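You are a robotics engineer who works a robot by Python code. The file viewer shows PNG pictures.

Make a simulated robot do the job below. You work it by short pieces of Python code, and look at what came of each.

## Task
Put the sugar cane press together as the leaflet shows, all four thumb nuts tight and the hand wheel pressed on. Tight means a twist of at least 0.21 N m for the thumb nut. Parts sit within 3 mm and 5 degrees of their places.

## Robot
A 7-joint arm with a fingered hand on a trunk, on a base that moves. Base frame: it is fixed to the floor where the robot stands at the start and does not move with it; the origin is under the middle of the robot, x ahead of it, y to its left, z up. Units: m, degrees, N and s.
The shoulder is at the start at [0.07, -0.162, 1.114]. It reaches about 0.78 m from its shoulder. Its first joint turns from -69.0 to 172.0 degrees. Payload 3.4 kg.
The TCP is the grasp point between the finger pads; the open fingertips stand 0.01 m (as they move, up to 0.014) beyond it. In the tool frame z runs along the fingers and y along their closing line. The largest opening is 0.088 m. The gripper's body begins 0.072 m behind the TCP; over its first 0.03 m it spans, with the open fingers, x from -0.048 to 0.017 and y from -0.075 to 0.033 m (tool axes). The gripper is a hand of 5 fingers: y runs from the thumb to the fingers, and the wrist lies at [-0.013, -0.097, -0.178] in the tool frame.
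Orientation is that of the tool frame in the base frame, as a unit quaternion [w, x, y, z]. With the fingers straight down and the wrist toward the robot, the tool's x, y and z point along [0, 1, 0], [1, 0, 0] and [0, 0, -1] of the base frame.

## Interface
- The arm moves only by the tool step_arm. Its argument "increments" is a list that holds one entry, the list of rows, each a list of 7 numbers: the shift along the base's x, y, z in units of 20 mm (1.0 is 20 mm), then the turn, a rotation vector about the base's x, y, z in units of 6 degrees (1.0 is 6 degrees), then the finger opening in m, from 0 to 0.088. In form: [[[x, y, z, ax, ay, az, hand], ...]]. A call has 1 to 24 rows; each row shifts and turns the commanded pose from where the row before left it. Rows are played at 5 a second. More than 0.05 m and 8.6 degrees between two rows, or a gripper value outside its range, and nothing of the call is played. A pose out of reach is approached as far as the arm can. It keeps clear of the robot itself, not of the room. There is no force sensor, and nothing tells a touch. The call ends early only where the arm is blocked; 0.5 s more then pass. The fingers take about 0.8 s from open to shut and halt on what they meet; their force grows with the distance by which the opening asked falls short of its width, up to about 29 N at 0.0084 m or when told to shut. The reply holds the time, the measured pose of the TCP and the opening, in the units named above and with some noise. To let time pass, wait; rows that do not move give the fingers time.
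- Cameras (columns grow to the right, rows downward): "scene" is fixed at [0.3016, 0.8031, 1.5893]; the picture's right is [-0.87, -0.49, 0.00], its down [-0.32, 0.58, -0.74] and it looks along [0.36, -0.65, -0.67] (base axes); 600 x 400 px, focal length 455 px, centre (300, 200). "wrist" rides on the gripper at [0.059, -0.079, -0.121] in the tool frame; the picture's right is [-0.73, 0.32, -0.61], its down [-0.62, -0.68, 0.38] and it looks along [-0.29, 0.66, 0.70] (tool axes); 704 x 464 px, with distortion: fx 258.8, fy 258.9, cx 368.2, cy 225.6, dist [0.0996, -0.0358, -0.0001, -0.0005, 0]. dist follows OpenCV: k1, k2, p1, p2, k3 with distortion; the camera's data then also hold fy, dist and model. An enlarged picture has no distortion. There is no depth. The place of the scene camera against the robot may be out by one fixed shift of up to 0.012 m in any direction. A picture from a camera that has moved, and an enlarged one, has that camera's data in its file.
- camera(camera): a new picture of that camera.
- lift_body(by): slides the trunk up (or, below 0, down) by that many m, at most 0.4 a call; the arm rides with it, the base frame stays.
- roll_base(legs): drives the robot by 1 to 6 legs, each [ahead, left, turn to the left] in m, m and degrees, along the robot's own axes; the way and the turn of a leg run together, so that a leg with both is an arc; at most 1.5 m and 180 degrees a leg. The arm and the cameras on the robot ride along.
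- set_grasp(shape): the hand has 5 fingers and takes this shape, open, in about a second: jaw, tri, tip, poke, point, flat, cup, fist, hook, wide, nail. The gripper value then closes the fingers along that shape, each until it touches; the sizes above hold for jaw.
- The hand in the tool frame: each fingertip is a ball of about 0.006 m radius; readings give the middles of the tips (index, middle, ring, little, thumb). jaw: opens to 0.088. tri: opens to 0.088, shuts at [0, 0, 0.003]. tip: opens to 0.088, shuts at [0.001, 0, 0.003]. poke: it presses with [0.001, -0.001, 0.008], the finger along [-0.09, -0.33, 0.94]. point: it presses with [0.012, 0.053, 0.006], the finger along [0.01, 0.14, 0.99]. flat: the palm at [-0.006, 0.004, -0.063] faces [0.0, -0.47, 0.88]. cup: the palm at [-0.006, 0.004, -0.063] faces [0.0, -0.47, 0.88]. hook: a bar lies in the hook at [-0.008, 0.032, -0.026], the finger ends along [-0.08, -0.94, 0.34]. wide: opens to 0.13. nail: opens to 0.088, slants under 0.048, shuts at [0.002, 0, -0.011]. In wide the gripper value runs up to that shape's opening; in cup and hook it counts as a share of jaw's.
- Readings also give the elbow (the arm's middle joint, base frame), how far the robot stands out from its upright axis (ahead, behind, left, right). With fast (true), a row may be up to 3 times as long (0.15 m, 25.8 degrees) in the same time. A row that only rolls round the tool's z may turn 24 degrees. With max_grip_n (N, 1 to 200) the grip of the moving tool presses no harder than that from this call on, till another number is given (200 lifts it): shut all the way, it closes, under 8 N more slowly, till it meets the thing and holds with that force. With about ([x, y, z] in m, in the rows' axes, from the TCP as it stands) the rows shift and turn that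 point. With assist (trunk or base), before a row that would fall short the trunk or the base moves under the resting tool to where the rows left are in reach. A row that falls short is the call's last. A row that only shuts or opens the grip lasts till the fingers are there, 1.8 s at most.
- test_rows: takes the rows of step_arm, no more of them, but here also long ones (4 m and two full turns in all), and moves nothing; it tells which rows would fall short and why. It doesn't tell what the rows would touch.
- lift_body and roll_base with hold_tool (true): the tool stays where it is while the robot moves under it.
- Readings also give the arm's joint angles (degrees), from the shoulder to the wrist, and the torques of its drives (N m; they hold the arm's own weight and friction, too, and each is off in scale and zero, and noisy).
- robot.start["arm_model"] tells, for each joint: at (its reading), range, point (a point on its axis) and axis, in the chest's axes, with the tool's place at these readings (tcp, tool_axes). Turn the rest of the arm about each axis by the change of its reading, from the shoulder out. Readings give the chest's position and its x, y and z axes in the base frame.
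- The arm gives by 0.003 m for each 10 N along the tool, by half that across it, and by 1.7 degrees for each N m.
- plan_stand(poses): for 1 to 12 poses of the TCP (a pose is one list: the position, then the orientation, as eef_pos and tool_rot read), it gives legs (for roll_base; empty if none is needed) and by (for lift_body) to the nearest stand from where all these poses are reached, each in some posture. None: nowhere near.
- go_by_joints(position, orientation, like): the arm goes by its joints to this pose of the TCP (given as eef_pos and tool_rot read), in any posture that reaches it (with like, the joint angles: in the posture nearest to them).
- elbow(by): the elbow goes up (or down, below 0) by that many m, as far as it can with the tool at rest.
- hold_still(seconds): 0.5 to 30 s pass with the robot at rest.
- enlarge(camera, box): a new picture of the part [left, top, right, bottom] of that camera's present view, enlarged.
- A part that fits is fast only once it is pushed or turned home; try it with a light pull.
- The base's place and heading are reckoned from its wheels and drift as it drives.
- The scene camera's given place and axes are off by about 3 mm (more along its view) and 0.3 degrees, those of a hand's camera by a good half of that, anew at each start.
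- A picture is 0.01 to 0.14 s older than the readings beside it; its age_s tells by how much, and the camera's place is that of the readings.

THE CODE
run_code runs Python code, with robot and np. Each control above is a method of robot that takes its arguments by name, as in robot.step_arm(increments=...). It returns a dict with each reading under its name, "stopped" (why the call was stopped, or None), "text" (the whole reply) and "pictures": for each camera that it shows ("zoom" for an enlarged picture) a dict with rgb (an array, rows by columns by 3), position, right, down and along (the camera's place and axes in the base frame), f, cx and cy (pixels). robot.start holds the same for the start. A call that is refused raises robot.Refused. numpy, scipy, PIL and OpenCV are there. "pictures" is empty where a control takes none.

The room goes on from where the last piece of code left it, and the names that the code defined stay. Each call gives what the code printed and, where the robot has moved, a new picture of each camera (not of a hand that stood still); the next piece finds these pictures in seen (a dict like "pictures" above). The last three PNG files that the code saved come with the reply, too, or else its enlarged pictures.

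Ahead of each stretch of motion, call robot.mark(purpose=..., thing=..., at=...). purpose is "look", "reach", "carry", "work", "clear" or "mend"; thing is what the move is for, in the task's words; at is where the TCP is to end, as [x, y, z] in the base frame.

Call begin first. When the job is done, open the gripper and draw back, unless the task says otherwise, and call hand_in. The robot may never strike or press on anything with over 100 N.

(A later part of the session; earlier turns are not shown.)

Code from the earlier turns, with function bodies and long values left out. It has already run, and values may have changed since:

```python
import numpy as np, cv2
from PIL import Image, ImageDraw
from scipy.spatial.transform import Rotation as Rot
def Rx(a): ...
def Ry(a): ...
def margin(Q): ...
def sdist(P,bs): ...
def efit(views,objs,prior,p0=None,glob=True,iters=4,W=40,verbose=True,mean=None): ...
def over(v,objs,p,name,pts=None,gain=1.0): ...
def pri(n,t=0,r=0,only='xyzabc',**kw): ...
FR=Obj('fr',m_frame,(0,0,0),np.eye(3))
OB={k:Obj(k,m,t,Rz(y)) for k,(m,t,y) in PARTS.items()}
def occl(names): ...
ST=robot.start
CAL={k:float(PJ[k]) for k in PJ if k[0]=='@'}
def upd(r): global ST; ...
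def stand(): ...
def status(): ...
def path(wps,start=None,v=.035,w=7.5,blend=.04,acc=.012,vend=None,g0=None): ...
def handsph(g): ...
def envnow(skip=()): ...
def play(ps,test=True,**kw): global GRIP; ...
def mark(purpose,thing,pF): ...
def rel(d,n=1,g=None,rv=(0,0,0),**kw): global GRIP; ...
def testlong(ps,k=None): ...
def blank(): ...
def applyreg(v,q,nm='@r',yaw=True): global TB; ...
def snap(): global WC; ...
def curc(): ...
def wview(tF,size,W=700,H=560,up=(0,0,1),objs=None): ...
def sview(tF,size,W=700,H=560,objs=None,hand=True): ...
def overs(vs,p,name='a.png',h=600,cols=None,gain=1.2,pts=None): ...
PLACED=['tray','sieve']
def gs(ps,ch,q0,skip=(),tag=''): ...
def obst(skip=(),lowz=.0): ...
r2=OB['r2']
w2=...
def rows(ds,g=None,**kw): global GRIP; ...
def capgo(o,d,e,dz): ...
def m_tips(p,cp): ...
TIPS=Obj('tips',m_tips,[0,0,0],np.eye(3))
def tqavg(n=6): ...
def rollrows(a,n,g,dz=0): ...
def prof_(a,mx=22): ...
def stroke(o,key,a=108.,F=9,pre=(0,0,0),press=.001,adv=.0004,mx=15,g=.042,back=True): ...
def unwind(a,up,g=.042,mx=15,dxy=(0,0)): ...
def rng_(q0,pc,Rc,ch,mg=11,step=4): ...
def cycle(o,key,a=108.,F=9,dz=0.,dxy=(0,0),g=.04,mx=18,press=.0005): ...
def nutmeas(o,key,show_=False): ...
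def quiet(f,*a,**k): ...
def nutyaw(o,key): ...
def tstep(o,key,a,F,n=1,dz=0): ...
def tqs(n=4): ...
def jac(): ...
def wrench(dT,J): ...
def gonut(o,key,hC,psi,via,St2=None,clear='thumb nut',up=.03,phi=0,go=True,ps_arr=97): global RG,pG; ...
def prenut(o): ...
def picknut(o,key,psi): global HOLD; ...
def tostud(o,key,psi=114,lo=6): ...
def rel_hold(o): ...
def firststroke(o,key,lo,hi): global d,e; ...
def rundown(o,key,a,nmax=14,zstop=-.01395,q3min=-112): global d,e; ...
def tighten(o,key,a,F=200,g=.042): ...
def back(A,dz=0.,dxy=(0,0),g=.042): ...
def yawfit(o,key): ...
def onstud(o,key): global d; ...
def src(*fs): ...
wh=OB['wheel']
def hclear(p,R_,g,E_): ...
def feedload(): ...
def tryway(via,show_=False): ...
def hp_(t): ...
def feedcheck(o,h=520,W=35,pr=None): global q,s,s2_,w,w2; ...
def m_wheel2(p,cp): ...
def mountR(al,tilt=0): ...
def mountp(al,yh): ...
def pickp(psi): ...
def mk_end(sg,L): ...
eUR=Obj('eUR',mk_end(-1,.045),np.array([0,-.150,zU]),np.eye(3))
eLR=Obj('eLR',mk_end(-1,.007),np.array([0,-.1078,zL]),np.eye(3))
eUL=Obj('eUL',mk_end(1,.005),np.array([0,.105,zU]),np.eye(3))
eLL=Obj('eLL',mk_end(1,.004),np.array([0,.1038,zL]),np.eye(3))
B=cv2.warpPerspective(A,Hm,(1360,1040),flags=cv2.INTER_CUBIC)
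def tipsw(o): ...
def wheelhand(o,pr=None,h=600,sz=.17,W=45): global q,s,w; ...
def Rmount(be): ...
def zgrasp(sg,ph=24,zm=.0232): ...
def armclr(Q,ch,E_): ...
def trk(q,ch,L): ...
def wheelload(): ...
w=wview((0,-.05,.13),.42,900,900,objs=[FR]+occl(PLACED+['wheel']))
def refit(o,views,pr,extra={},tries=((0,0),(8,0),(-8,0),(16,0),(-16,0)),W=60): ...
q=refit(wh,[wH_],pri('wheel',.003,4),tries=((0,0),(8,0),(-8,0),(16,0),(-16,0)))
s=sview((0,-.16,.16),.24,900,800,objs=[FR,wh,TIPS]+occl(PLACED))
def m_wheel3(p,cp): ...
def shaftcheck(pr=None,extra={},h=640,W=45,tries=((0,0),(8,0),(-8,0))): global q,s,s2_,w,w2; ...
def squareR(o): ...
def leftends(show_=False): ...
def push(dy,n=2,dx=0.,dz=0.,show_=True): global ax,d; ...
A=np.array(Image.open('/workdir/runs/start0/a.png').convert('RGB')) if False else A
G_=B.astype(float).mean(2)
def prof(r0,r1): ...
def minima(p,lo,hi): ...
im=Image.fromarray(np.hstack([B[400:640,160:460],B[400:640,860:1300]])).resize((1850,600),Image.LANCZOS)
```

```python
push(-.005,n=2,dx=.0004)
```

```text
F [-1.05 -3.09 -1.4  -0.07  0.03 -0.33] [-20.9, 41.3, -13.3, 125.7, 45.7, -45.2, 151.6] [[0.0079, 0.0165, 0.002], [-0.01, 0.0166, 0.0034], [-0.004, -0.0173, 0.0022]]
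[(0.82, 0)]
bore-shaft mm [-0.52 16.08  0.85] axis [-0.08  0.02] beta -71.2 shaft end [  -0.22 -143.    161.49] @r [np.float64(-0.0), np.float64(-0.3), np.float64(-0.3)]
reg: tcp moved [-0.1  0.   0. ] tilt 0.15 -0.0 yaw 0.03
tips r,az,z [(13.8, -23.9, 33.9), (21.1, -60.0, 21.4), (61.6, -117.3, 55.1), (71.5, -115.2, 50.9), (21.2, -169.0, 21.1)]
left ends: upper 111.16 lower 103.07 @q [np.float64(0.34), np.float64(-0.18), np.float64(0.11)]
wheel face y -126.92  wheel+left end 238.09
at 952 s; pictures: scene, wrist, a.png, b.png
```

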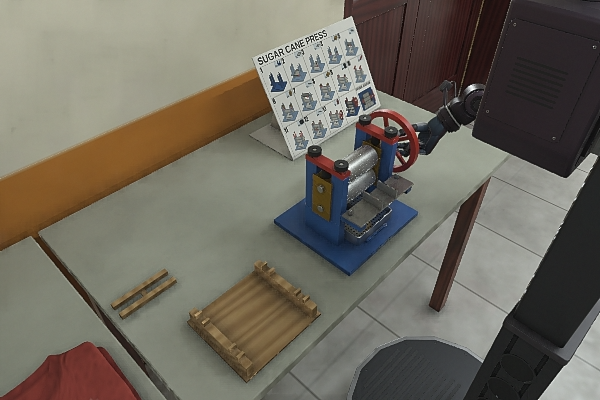

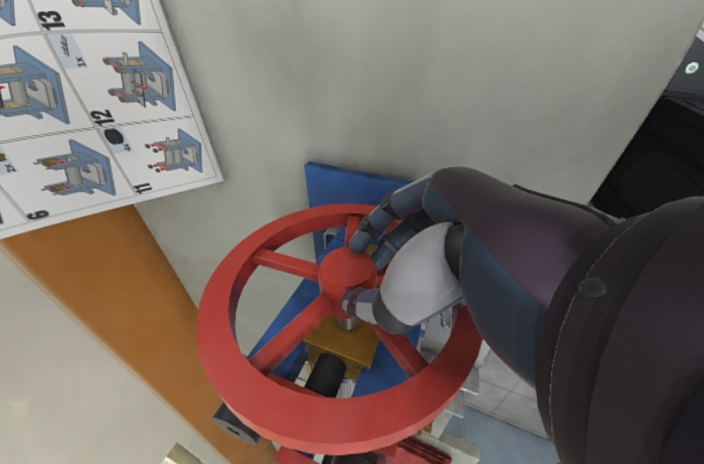

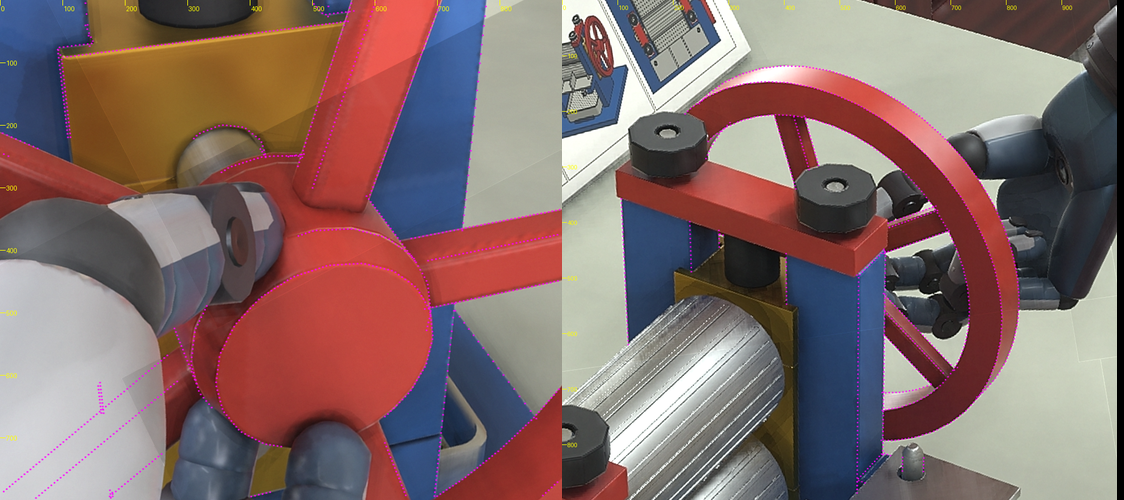

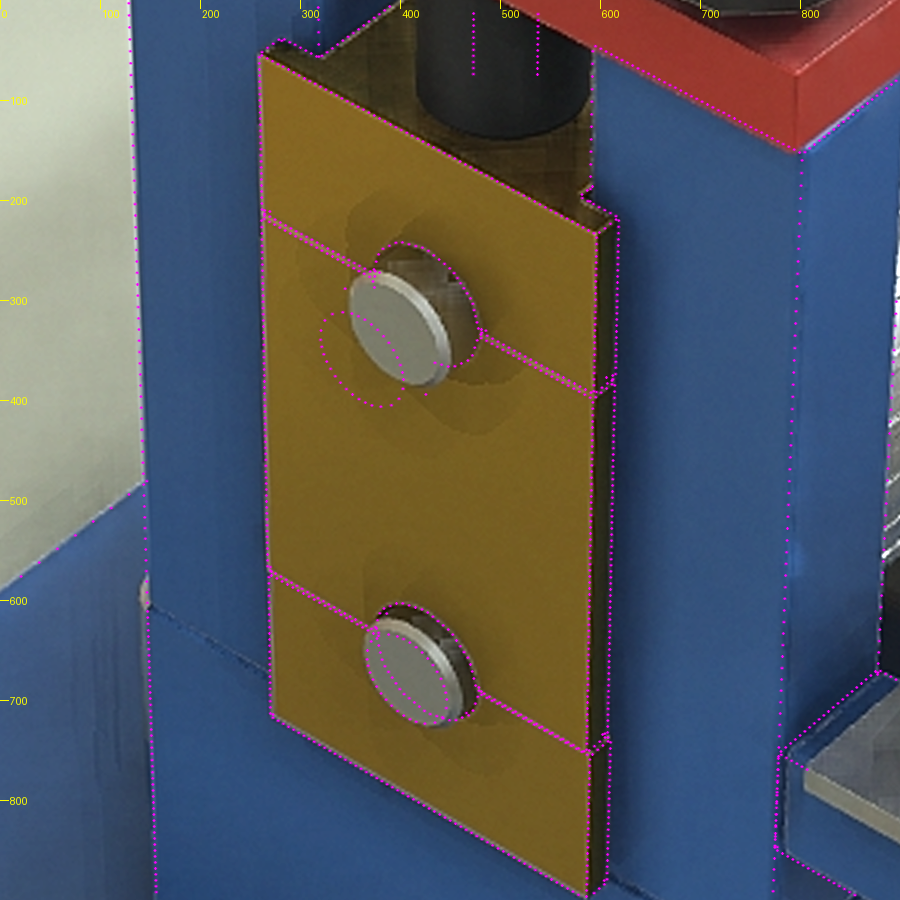

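```python
eUL.t[1]=.1056; eUR.t[1]=-.1477; a,b=leftends(True); print('wheel face %.2f  distance %.2f'%(wh.t[1]*1000,(a-wh.t[1])*1000))
wL=wview((0,-.108,.104),.09,800,800,objs=[FR,wh,eLR,TIPS]); over(wL,None,CAL,'a.png',gain=1.3); status()
```

```text
left ends: upper 105.42 lower 103.08 @q [np.float64(0.41), np.float64(-0.23), np.float64(0.06)]
wheel face -126.92  distance 232.35
t 952.4 tcp [-0.009  -0.1551  0.1639] ang [-84.99 -81.43  45.42] open 0.0218 q [-20.9, 41.3, -13.3, 125.7, 45.7, -45.2, 151.6] elbow [-0.372 -0.386  0.3  ] chest [-0.37  -0.024  0.528] -1.7 stopped None
at 952 s; pictures: b.png, a.png
```

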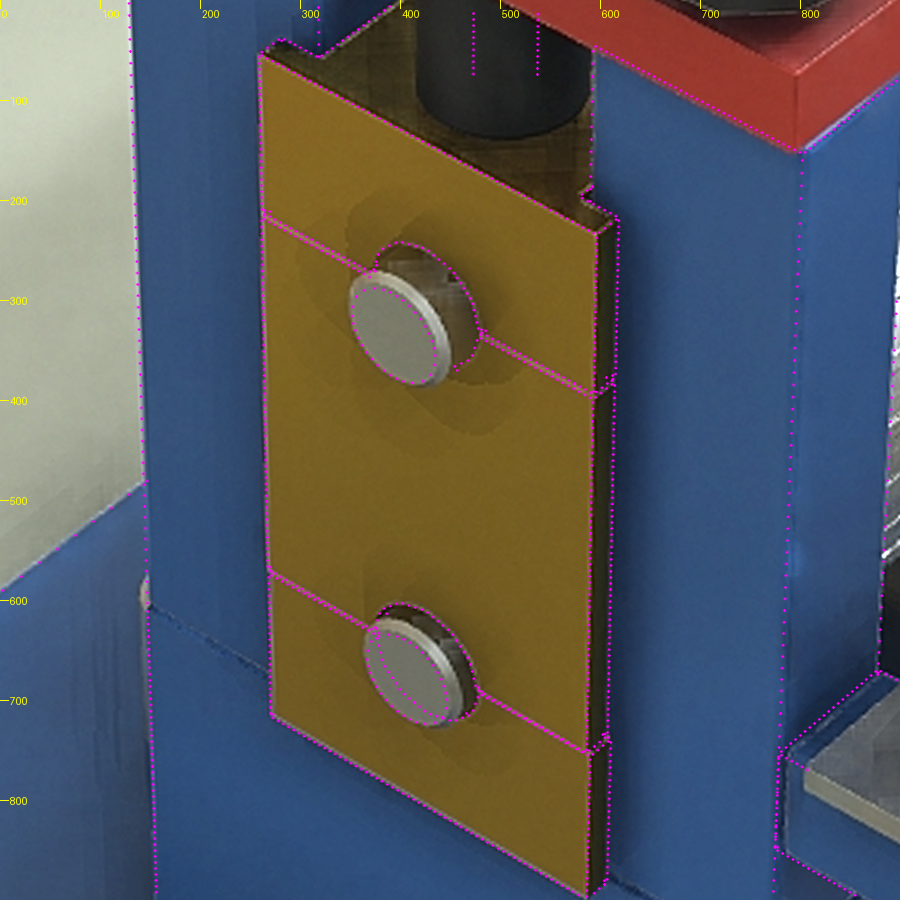

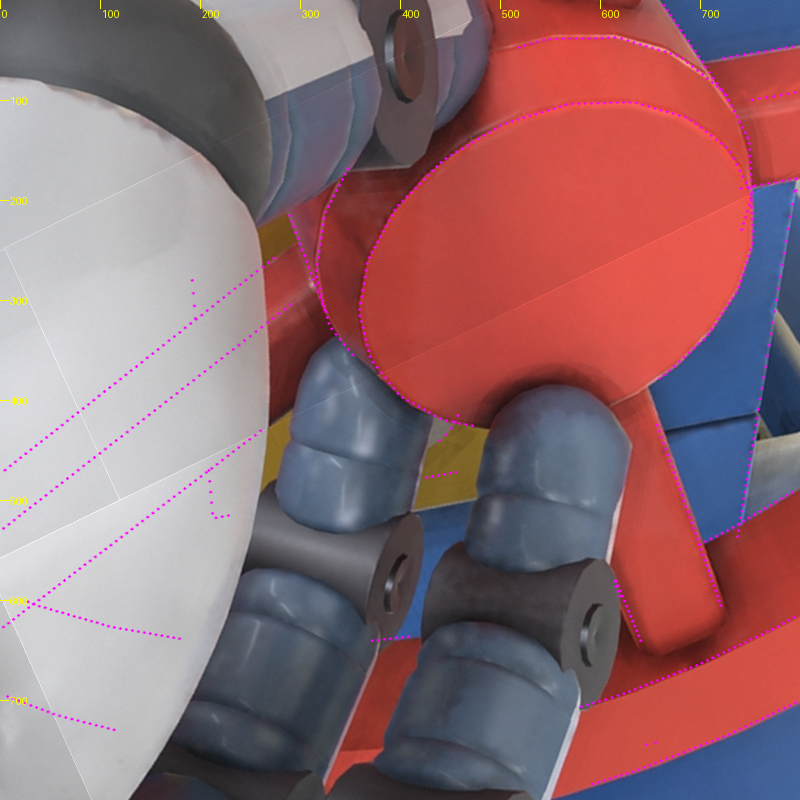

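```python
r2.t=np.array([0,-.0002,.1615]); PLACED.append('wheel'); print(PLACED[-3:],wh.t,np.degrees(np.arctan2(wh.R[2,0],wh.R[0,0])))
PT=np.array([.012,.053,.006])
def pointR(al,pit=17,ph=0): return mountR(al)@Ry(ph)@Rx(pit)
print(pointR(-90)@np.array([0,.292,.956]))
pc,Rc=curc(); q0=np.array(ST['joint angles']); E_=obst()
tipF=np.array([-.002,-.108,.1065])
for al in(-100,-85,-70,-55):
    for ph in(-10,0,10):
        R_=pointR(al,17,ph); a=(tipF-[0,.065,0]-R_@PT,R_); b=(tipF+[0,.004,0]-R_@PT,R_)
        Q,er=trk(q0,stand(),[(pc,Rc),(pc+[-.005,-.035,0],Rc),a]); Q2,e2=trk(Q[-1],stand(),[a,b])
        print(al,ph,'m %.0f %.0f'%(margin(Q).min(),margin(Q2).min()),'q6 %.0f %.0f'%(np.abs(Q[:,5]).min(),np.abs(Q2[:,5]).min()),Q2[-1].round(0),'wrist',(b[0]+R_@[-.013,-.097,-.178]).round(3),'rot %.0f'%np.degrees(Rot.from_matrix(R_@Rc.T).magnitude()))
blank()
```

```text
['nut1', 'feed', 'wheel'] [-0.0007 -0.1269  0.1623] -71.16205866286869
[-0.      0.9996  0.0003]
-100 -10 m -13 -8 q6 35 85 [ 17.  37. -34.  73. 115. -85.  84.] wrist [ 0.027 -0.325  0.192] rot 57
-100 0 m -0 4 q6 34 72 [  8.  40. -30.  84. 115. -72.  90.] wrist [-0.011 -0.324  0.199] rot 48
-100 10 m 13 18 q6 33 59 [  1.  43. -28.  94. 113. -59.  95.] wrist [-0.048 -0.316  0.206] rot 39
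-85 -10 m -5 -0 q6 32 77 [ 12.  39. -32.  80. 113. -77.  72.] wrist [ 0.004 -0.325  0.197] rot 57
-85 0 m 6 10 q6 30 66 [  3.  41. -28.  88. 115. -66.  75.] wrist [-0.035 -0.324  0.194] rot 48
-85 10 m 17 22 q6 28 54 [ -5.  42. -25.  94. 116. -54.  77.] wrist [-0.072 -0.316  0.19 ] rot 40
-70 -10 m 2 7 q6 28 70 [  7.  41. -29.  85. 112. -70.  58.] wrist [-0.02  -0.325  0.195] rot 60
-70 0 m 10 15 q6 26 62 [ -1.  41. -25.  89. 116. -62.  58.] wrist [-0.056 -0.324  0.182] rot 52
-70 10 m 17 23 q6 23 54 [ -9.  39. -21.  92. 119. -54.  56.] wrist [-0.092 -0.316  0.169] rot 46
-55 -10 m 7 12 q6 26 65 [  1.  41. -26.  88. 112. -65.  43.] wrist [-0.042 -0.325  0.188] rot 66
-55 0 m 11 16 q6 23 60 [ -5.  38. -22.  88. 117. -60.  39.] wrist [-0.074 -0.324  0.166] rot 60
-55 10 m 14 19 q6 19 58 [-12.  33. -16.  87. 121. -58.  36.] wrist [-0.105 -0.316  0.144] rot 55
at 952 s; pictures: z.png
```

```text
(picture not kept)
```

```python
RP=pointR(-76,17,6); tipA=np.array([-.003,-.178,.108]); pA=tipA-RP@PT
mark('clear','hand wheel',pA)
rel([0,0,0],1,g=.052); snap(); pc,Rc=curc(); print(ST['fingertips']); tipsw(wh); leftends()
ps=path([(pc+[-.002,-.032,0],Rc,.055),(pA,RP,.055)],start=(pc,Rc),v=.022,w=6,acc=.009,blend=.015,g0=.052)
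Ew=[b for k,b in envnow().items() if k.startswith('wheel')]
print([round(float((sdist((np.array(ST['fingertips'])[[0,1,4]]+[0,0,.003])@a[1].T+a[0],Ew)-.007).min()),3) for a in ps]); gs(ps,stand(),np.array(ST['joint angles'])); testlong(ps)
ok=play(ps); snap(); status(); leftends(True)
```

```text
[[0.0072, 0.0326, 0.0025], [-0.008, 0.0314, 0.0027], [-0.0205, -0.0062, -0.0463], [-0.0303, -0.0069, -0.0526], [-0.0005, -0.033, 0.0021]]
tips r,az,z [(31.1, -19.4, 37.8), (33.6, -39.3, 27.7), (54.4, -118.8, 51.1), (65.9, -117.3, 49.5), (33.9, 173.5, 23.7)]
left ends: upper 105.50 lower 103.06 @q [np.float64(0.49), np.float64(-0.37), np.float64(-0.1)]
[0.004, 0.011, 0.017, 0.024, 0.026, 0.028, 0.028, 0.029, 0.029, 0.03, 0.03, 0.029]
           margin   8@11/11 j6 step 17 q4min  83  [ -7.  40. -10.  83. 116. -73.  61.]
every row is in reach

t 957.1 tcp [-0.0273 -0.1972  0.1528] ang [ 47.28 -67.21 141.24] open 0.0531 q [-5.7, 43.8, -15.9, 83.4, 121.0, -68.6, 58.8] elbow [-0.307 -0.394  0.299] chest [-0.37  -0.024  0.529] -1.7 stopped None
left ends: upper 105.48 lower 103.06 @q [np.float64(0.33), np.float64(-0.21), np.float64(0.08)]
at 957 s; pictures: scene, wrist, b.png
```

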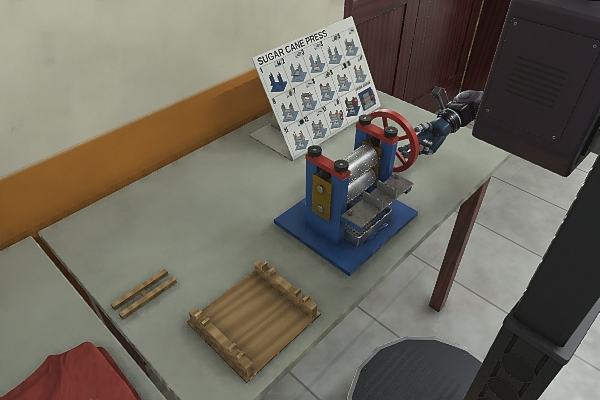

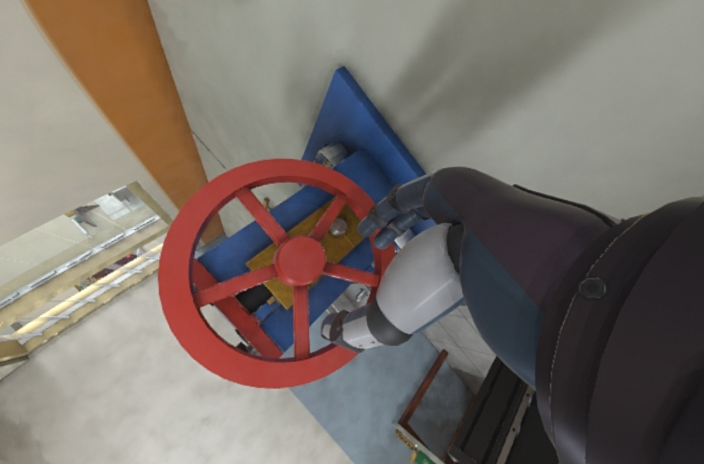

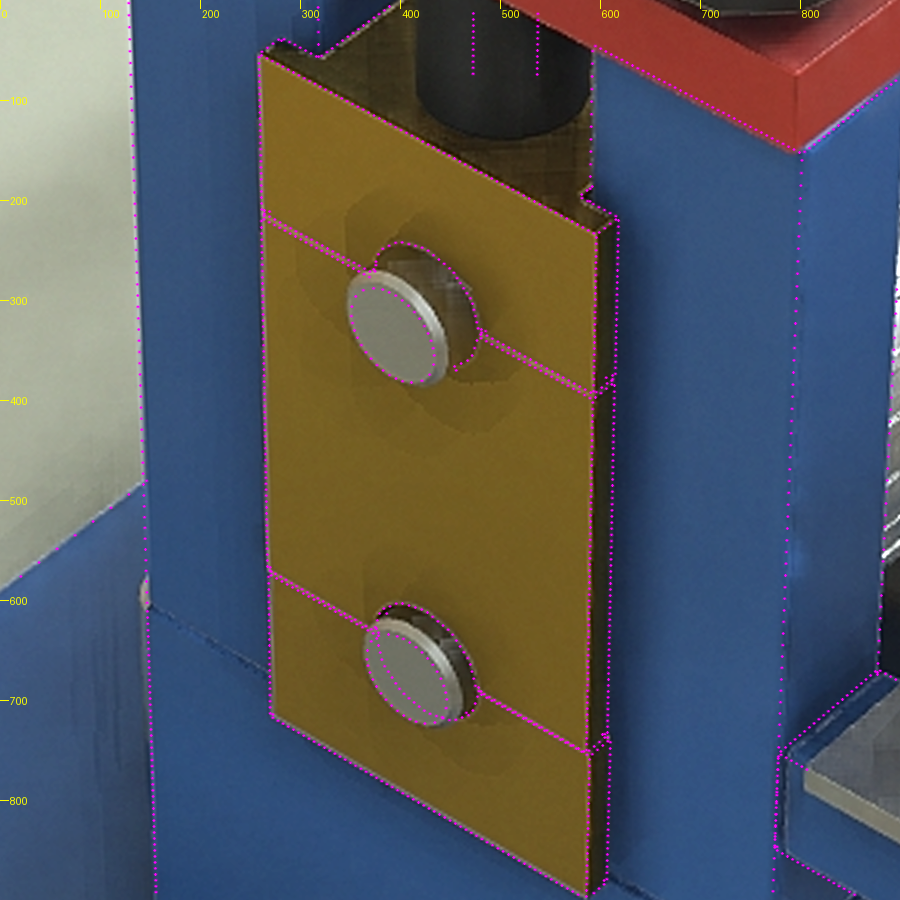

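```python
mark('mend','lower roller',np.array([-.002,-.1055,.1065])-RP@PT)
upd(robot.set_grasp(shape='point')); GRIP=.088; snap(); print(ST['gripper_width'],ST['fingertips'])
def sidecheck(h=640,pr={}):
    global w,w2,s,q
    bl=[OB[k] for k in('topA','midA','lowA')]; oc=occl([k for k in PLACED if k not in('topA','midA','lowA','r1','r2','wheel')])
    w=wview((0,-.13,.14),.24,1000,1000,objs=[wh,FR]+oc+bl); w2=wview((0,-.115,.11),.09,900,800,objs=[eLR,FR,wh]+bl+oc)
    s=sview((-.02,-.15,.15),.22,1000,900,objs=[FR,wh]+occl([k for k in PLACED if k!='wheel'])); s['cg']=s['cg']+[('@q',np.eye(3))]
    q=efit([w,w2,s],None,{**pri('@r',.002,.15,c=.25),**pri('@q',.0005,0),**pri('eLR',.0002,0,y=.002),**pri('wheel',.001,1.),**pri('midA',.0003,0),**pri('lowA',.0003,0),**pri('topA',.0003,0),**pr},p0=CAL,W=45,verbose=False)
    wh.t,wh.R=wh.pose(q); q={**q,**{'wheel_'+k:0. for k in'xyzabc'}}; applyreg(w,q); pc,Rc=curc(); T=np.array(ST['fingertips'])@Rc.T+pc
    print('lower end',(eLR.pose(q)[0]*1000).round(2),'wheel',(wh.t*1000).round(2),np.degrees(wh.R[[0,2],2]).round(2),'beta %.1f'%np.degrees(np.arctan2(wh.R[2,0],wh.R[0,0]))); print('tips',(T*1000).round(1).tolist())
    overs([w2,s],q,h=h,gain=1.3,pts=T); return T
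T=sidecheck(); over(w,None,q,'b.png',gain=1.3,pts=T)
```

```text
0.0002 [[0.0109, 0.0563, -0.0018], [-0.0072, -0.0072, -0.0433], [-0.0204, -0.0095, -0.0463], [-0.032, -0.0089, -0.0512], [0.0157, 0.028, -0.022]]
reg: tcp moved [ 1.7  0.9 -1.5] tilt 0.08 0.08 yaw 0.07
lower end [  -0.09 -107.34  103.82] wheel [  -0.52 -126.43  161.77] [0.16 0.11] beta -73.3
tips [[-1.9, -183.5, 101.3], [-37.3, -239.1, 143.0], [-50.7, -241.3, 141.0], [-61.8, -244.5, 136.1], [-5.3, -211.3, 122.5]]
at 959 s; pictures: scene, wrist, a.png, b.png
```

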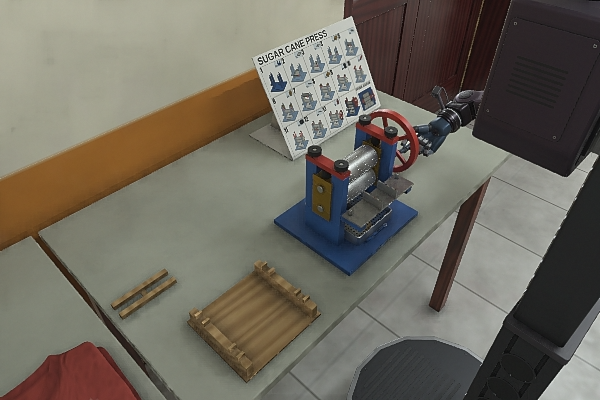

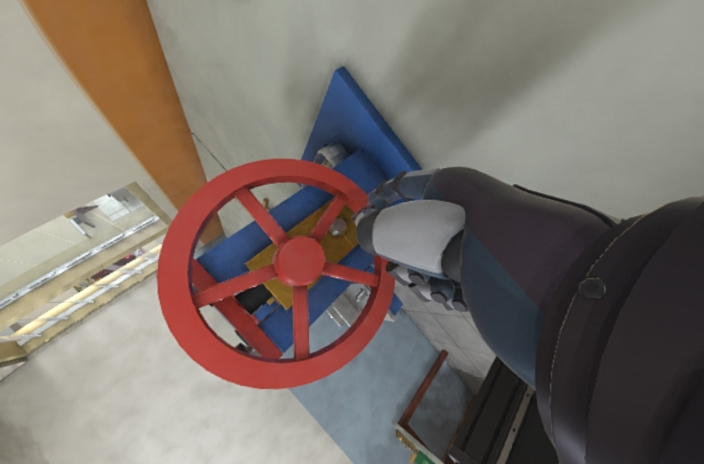

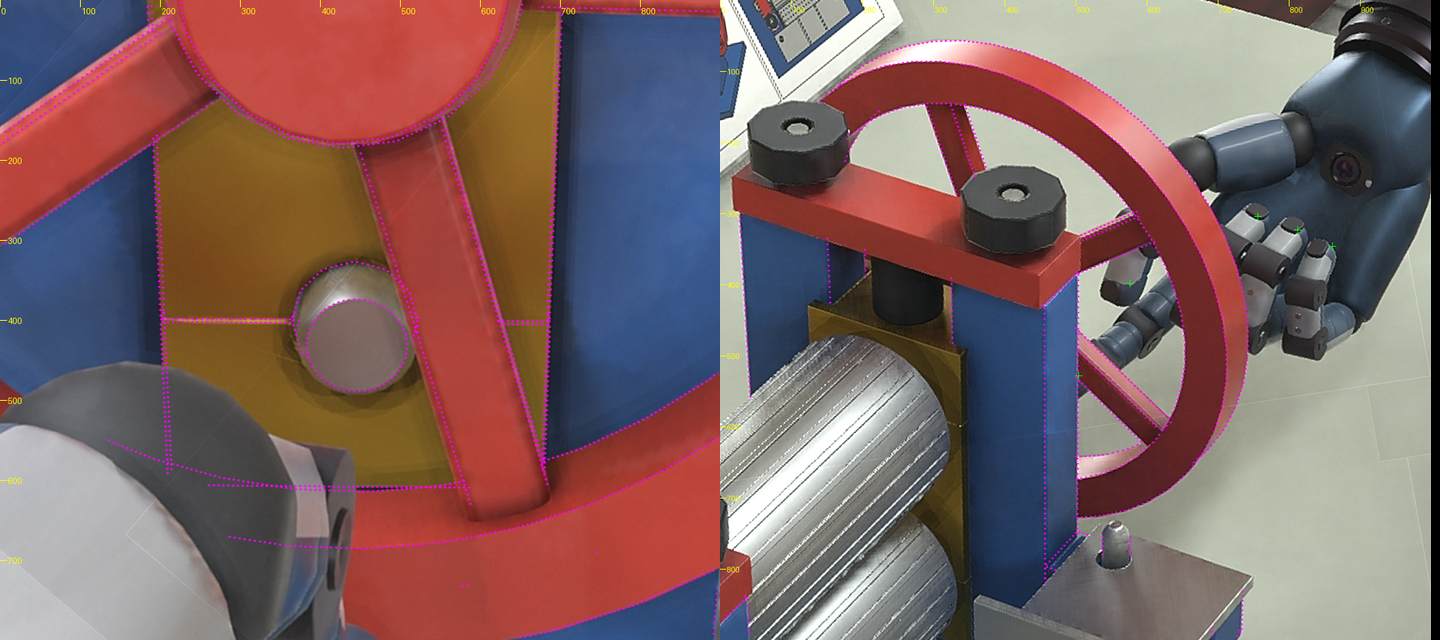

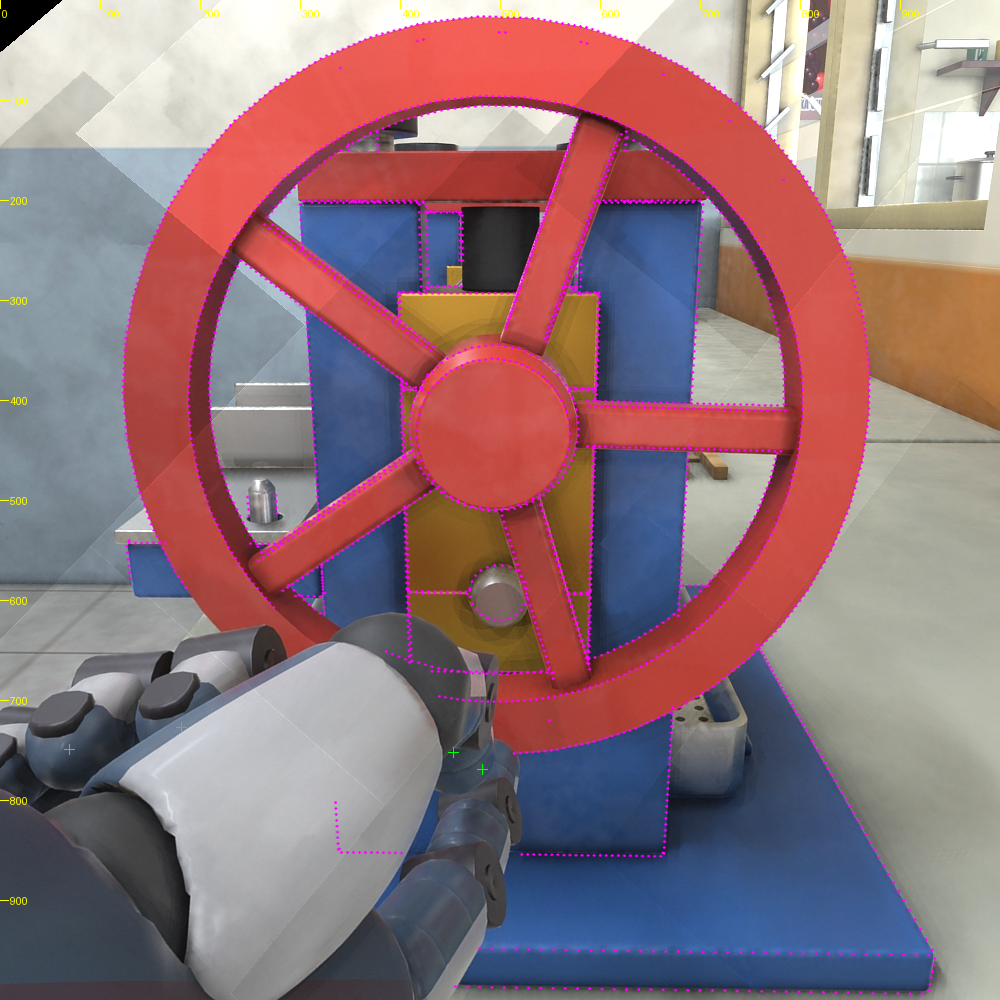

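```python
TH=np.array([0,-.0235,.003]); pc,Rc=curc(); q0=np.array(ST['joint angles'])
def handj(g):
    y=g/2+.006; S=[]
    for k,md,tp in [((0,-.03,-.068),(0,-y-.008,-.02),(0,-y,.005)),((.011,.028,-.056),(.007,y+.008,-.02),(.005,y,.005)),((-.006,.03,-.058),(-.008,y+.008,-.02),(-.009,y,.006)),((-.022,.03,-.058),(-.023,y+.008,-.02),(-.023,y,.003)),((-.038,.025,-.06),(-.037,y+.006,-.03),(-.036,y,-.01))]:
        k,md,tp=map(np.array,(k,md,tp))
        for t in np.linspace(0,1,6): S+=[(*(k+(md-k)*t),(.016-.007*t) if k[0]==0 else .009),(*(md+(tp-md)*t),.0085-.002*t)]
    return np.vstack([np.array(S),handsph(g)[:19]])
env=envnow(); Ew=[b for k,b in env.items() if k.startswith('wheel')]; Eo=[b for k,b in env.items() if not k.startswith(('wheel','r1'))]
for al in(-95,-85,-75):
  for pit in(0,6):
    for ph in(5,12):
        R_=pointR(al,pit,ph); a=(np.array([-.002,-.165,.1065])-R_@TH,R_); b=(np.array([-.002,-.114,.1065])-R_@TH,R_); H=handj(.035)
        cw=min((sdist(H[:,:3]@R_.T+a[0]+t*(b[0]-a[0]),Ew)-H[:,3]).min() for t in np.linspace(0,1,9)); co=(sdist(H[:,:3]@R_.T+b[0],Eo)-H[:,3]).min()
        Q,er=trk(q0,stand(),[(pc,Rc),a,b]); print(al,pit,ph,'wheel %.4f other %.4f'%(cw,co),'m %.0f'%margin(Q).min(),Q[-1].round(0))
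blank()
```

```text
-95 0 5 wheel 0.0027 other 0.0060 m 15 [  8.  40. -37.  86.  96. -59.  96.]
-95 0 12 wheel 0.0046 other 0.0060 m 17 [  4.  42. -36.  91.  94. -52. 102.]
-95 6 5 wheel 0.0037 other 0.0038 m 14 [  7.  38. -34.  81. 103. -61.  88.]
-95 6 12 wheel 0.0045 other 0.0029 m 17 [  3.  39. -33.  86. 101. -53.  93.]
-85 0 5 wheel 0.0041 other 0.0060 m 17 [  5.  39. -34.  87.  95. -54.  87.]
-85 0 12 wheel 0.0047 other 0.0060 m 19 [  1.  40. -33.  91.  94. -46.  92.]
-85 6 5 wheel 0.0043 other 0.0038 m 16 [  5.  36. -31.  81. 102. -57.  78.]
-85 6 12 wheel 0.0032 other 0.0029 m 19 [  0.  37. -30.  85. 102. -50.  81.]
-75 0 5 wheel 0.0047 other 0.0060 m 20 [  2.  38. -30.  88.  95. -49.  76.]
-75 0 12 wheel 0.0048 other 0.0060 m 23 [ -3.  38. -29.  90.  95. -43.  79.]
-75 6 5 wheel 0.0036 other 0.0038 m 17 [  2.  35. -28.  81. 103. -54.  67.]
-75 6 12 wheel 0.0019 other 0.0029 m 19 [ -2.  34. -26.  84. 104. -48.  68.]
at 959 s; pictures: z.png
```

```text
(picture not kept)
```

```python
RT_=pointR(-82,0,8); mark('mend','lower roller',np.array([-.002,-.1145,.1062])-RT_@TH)
upd(robot.set_grasp(shape='jaw')); GRIP=.088; snap(); pc,Rc=curc()
wp=lambda x,y,z:np.array([x,y,z])-RT_@TH
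ps=path([(wp(-.003,-.172,.111),RT_,.035)],start=(pc,Rc),v=.022,w=6,acc=.009,g0=.088)
env=envnow(); Ew=[b for k,b in env.items() if k.startswith('wheel')]
print([round(float((sdist(handj(a[2])[:,:3]@a[1].T+a[0],Ew)-handj(a[2])[:,3]).min()),3) for a in ps]); gs(ps,stand(),np.array(ST['joint angles'])); testlong(ps)
ok=play(ps); snap(); status(); print(ST['fingertips']); T=sidecheck(); over(w,None,q,'b.png',gain=1.3,pts=T)
```

```text
[0.023, 0.022, 0.021, 0.019, 0.021, 0.021]
           margin  13@0/5 j6 step  5 q4min  84  [  1.  44. -27.  85. 103. -55.  77.]
every row is in reach

t 961.2 tcp [-0.0003 -0.174   0.0879] ang [  1.87 -81.81  99.93] open 0.036 q [0.2, 43.0, -26.3, 84.3, 102.6, -55.2, 76.6] elbow [-0.281 -0.387  0.294] chest [-0.369 -0.024  0.528] -1.6 stopped None
[[0.0049, 0.0227, 0.003], [-0.0098, 0.025, 0.0025], [-0.0225, 0.024, -0.0001], [-0.0357, 0.0256, -0.0098], [0.0003, -0.0221, 0.0018]]
reg: tcp moved [-1.   0.4  1.5] tilt 0.18 0.08 yaw 0.02
lower end [  -0.14 -106.64  103.93] wheel [  -0.45 -126.72  162.09] [ 0.   -0.04] beta -74.0
tips [[7.5, -173.1, 66.7], [-6.7, -171.6, 62.3], [-19.6, -172.3, 61.4], [-33.7, -180.1, 57.7], [-3.7, -173.9, 110.3]]
at 961 s; pictures: scene, wrist, a.png, b.png
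```

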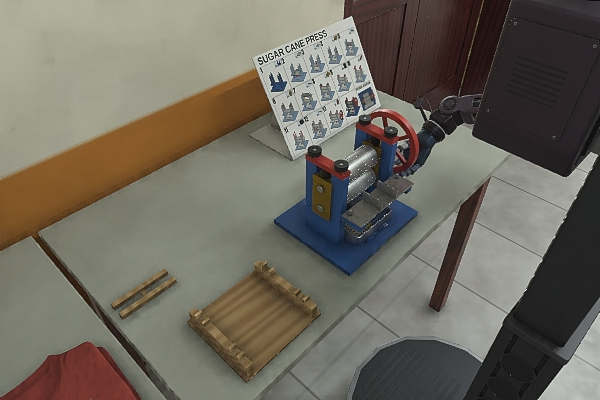

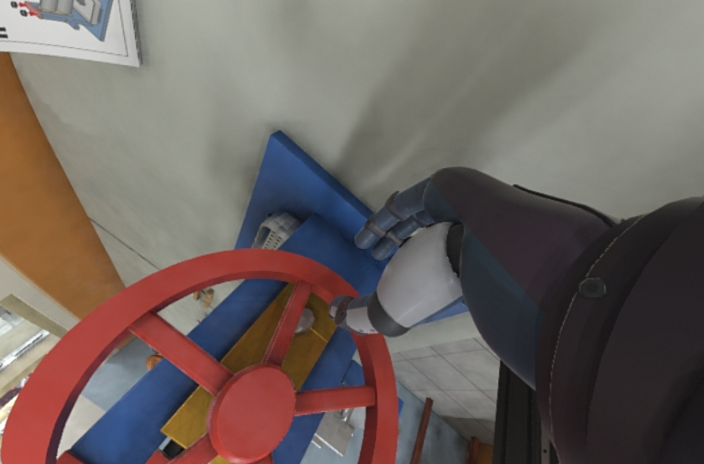

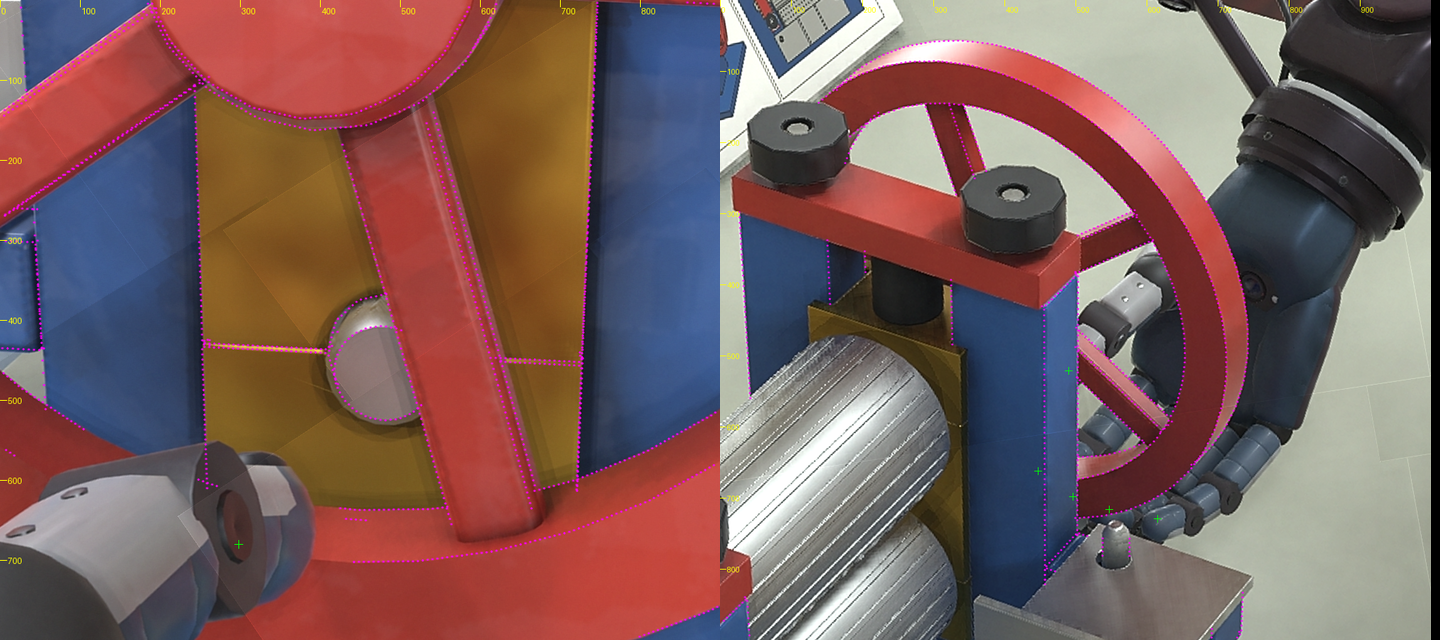

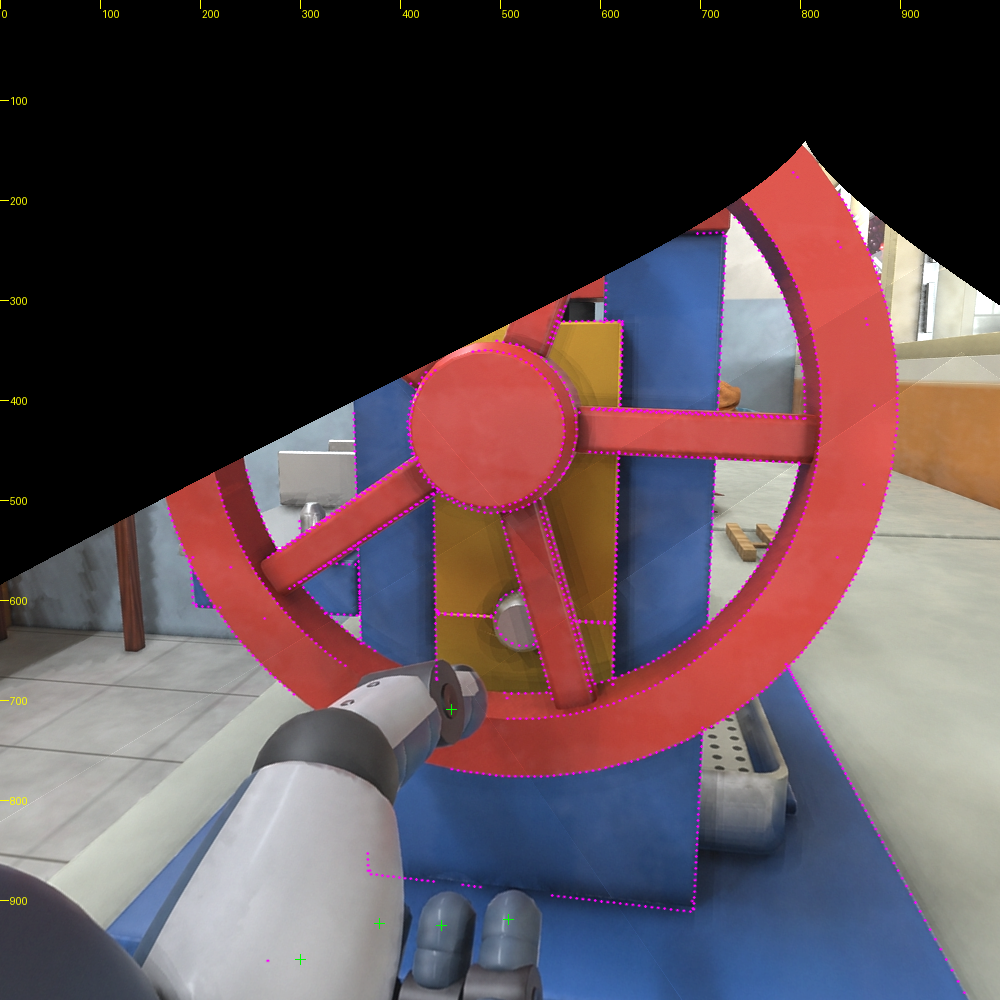

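```python
pc,Rc=curc(); t0=T[4]
ps=path([(pc+np.array([-.0025,-.140,.1112])-t0,Rc,.035),(pc+np.array([-.0015,-.1205,.1078])-t0,Rc,.035)],start=(pc,Rc),v=.016,acc=.007,blend=.01,g0=.035)
print([round(float((sdist(handj(a[2])[:,:3]@a[1].T+a[0],Ew)-handj(a[2])[:,3]).min()),3) for a in ps])
ok=play(ps); snap(); T2=np.array(ST['joint torques']); print(ST['joint angles']); T=sidecheck(); leftends(True)
```

```text
[0.022, 0.016, 0.007, 0.005, 0.005, 0.005]
[1.7, 38.9, -30.8, 88.4, 95.0, -50.4, 84.6]
reg: tcp moved [-0.8 -1.1 -0.8] tilt 0.08 0.06 yaw 0.05
lower end [   0.   -107.8   103.89] wheel [  -0.45 -126.72  162.18] [-0.   -0.01] beta -73.7
tips [[11.6, -120.0, 64.2], [-2.8, -117.4, 60.6], [-16.7, -118.9, 59.3], [-30.8, -126.6, 55.7], [-0.7, -121.1, 110.1]]
left ends: upper 105.47 lower 103.08 @q [np.float64(0.45), np.float64(-0.32), np.float64(-0.04)]
at 963 s; pictures: scene, wrist, a.png, b.png
```

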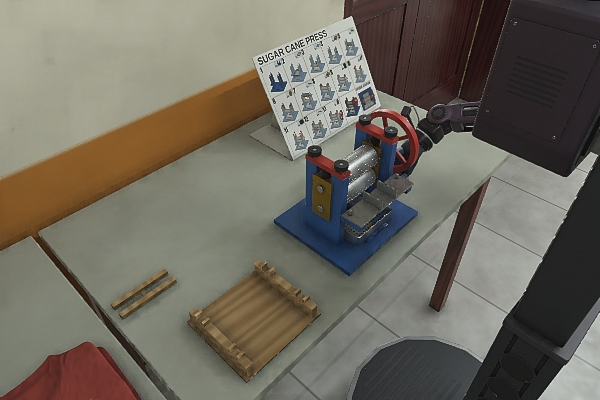

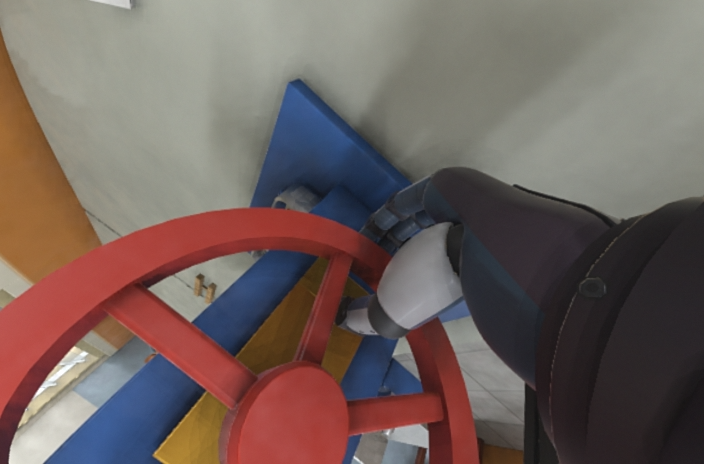

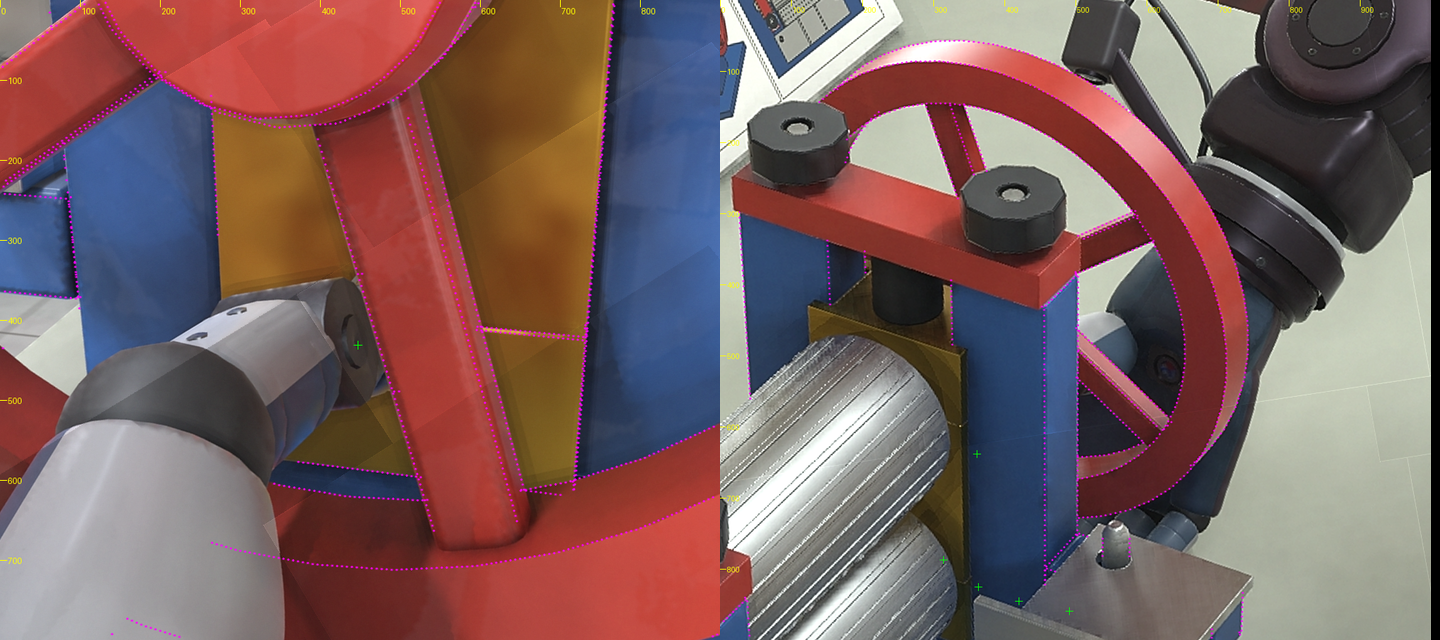

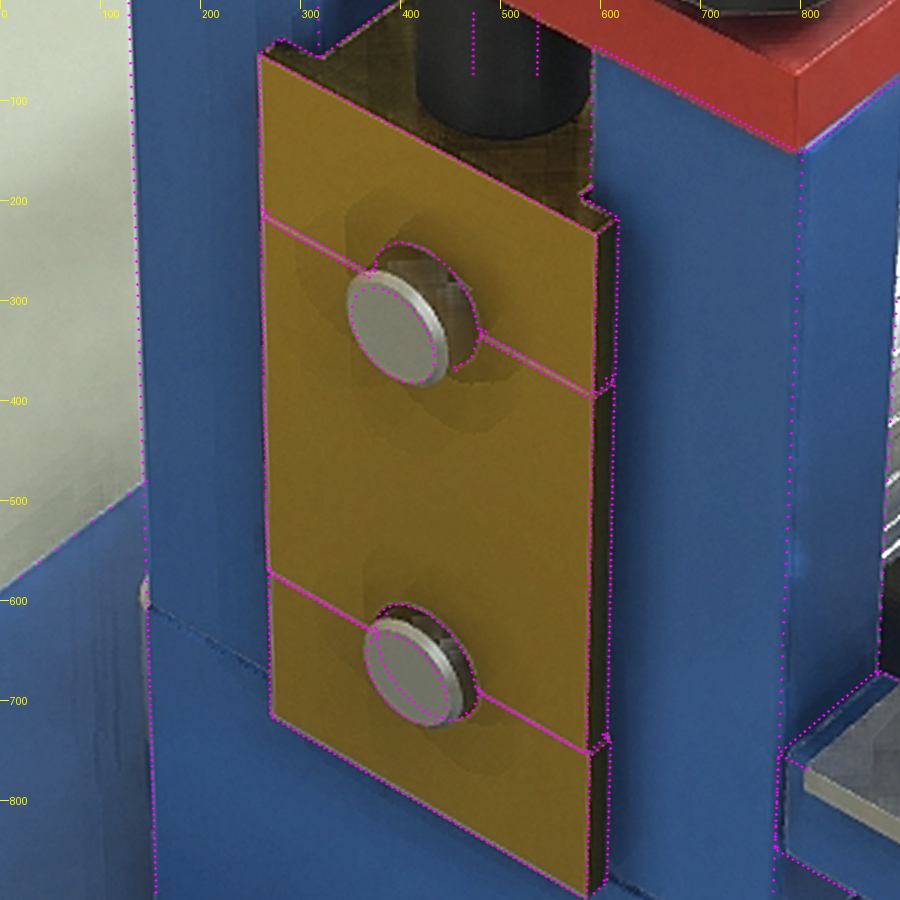

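```python
rows([(0,.0025,-.002,0,0,0,.035),(0,.003,-.0005,0,0,0,.035)])
for i in range(5):
    a,b=leftends(True); eLL.t[1]=b; print('  F',wrench(np.array(ST['joint torques'])-T2,jac())[0][:3].round(1),'thumb',((curc()[0]+curc()[1]@np.array(ST['fingertips'][4]))*1000).round(1))
    if b>.1046 or a>.1062: break
    rows([(0,.0014,0,0,0,0,.035)])
```

```text
left ends: upper 105.51 lower 103.29 @q [np.float64(0.24), np.float64(-0.11), np.float64(0.18)]
  F [ 0.7  2.9 -0.2] thumb [  -0.3 -117.8  106.7]
left ends: upper 105.51 lower 104.86 @q [np.float64(0.29), np.float64(-0.16), np.float64(0.12)]
  F [0.2 3.6 0. ] thumb [  -2.6 -115.1  107.9]
at 964 s; pictures: scene, wrist, b.png
```

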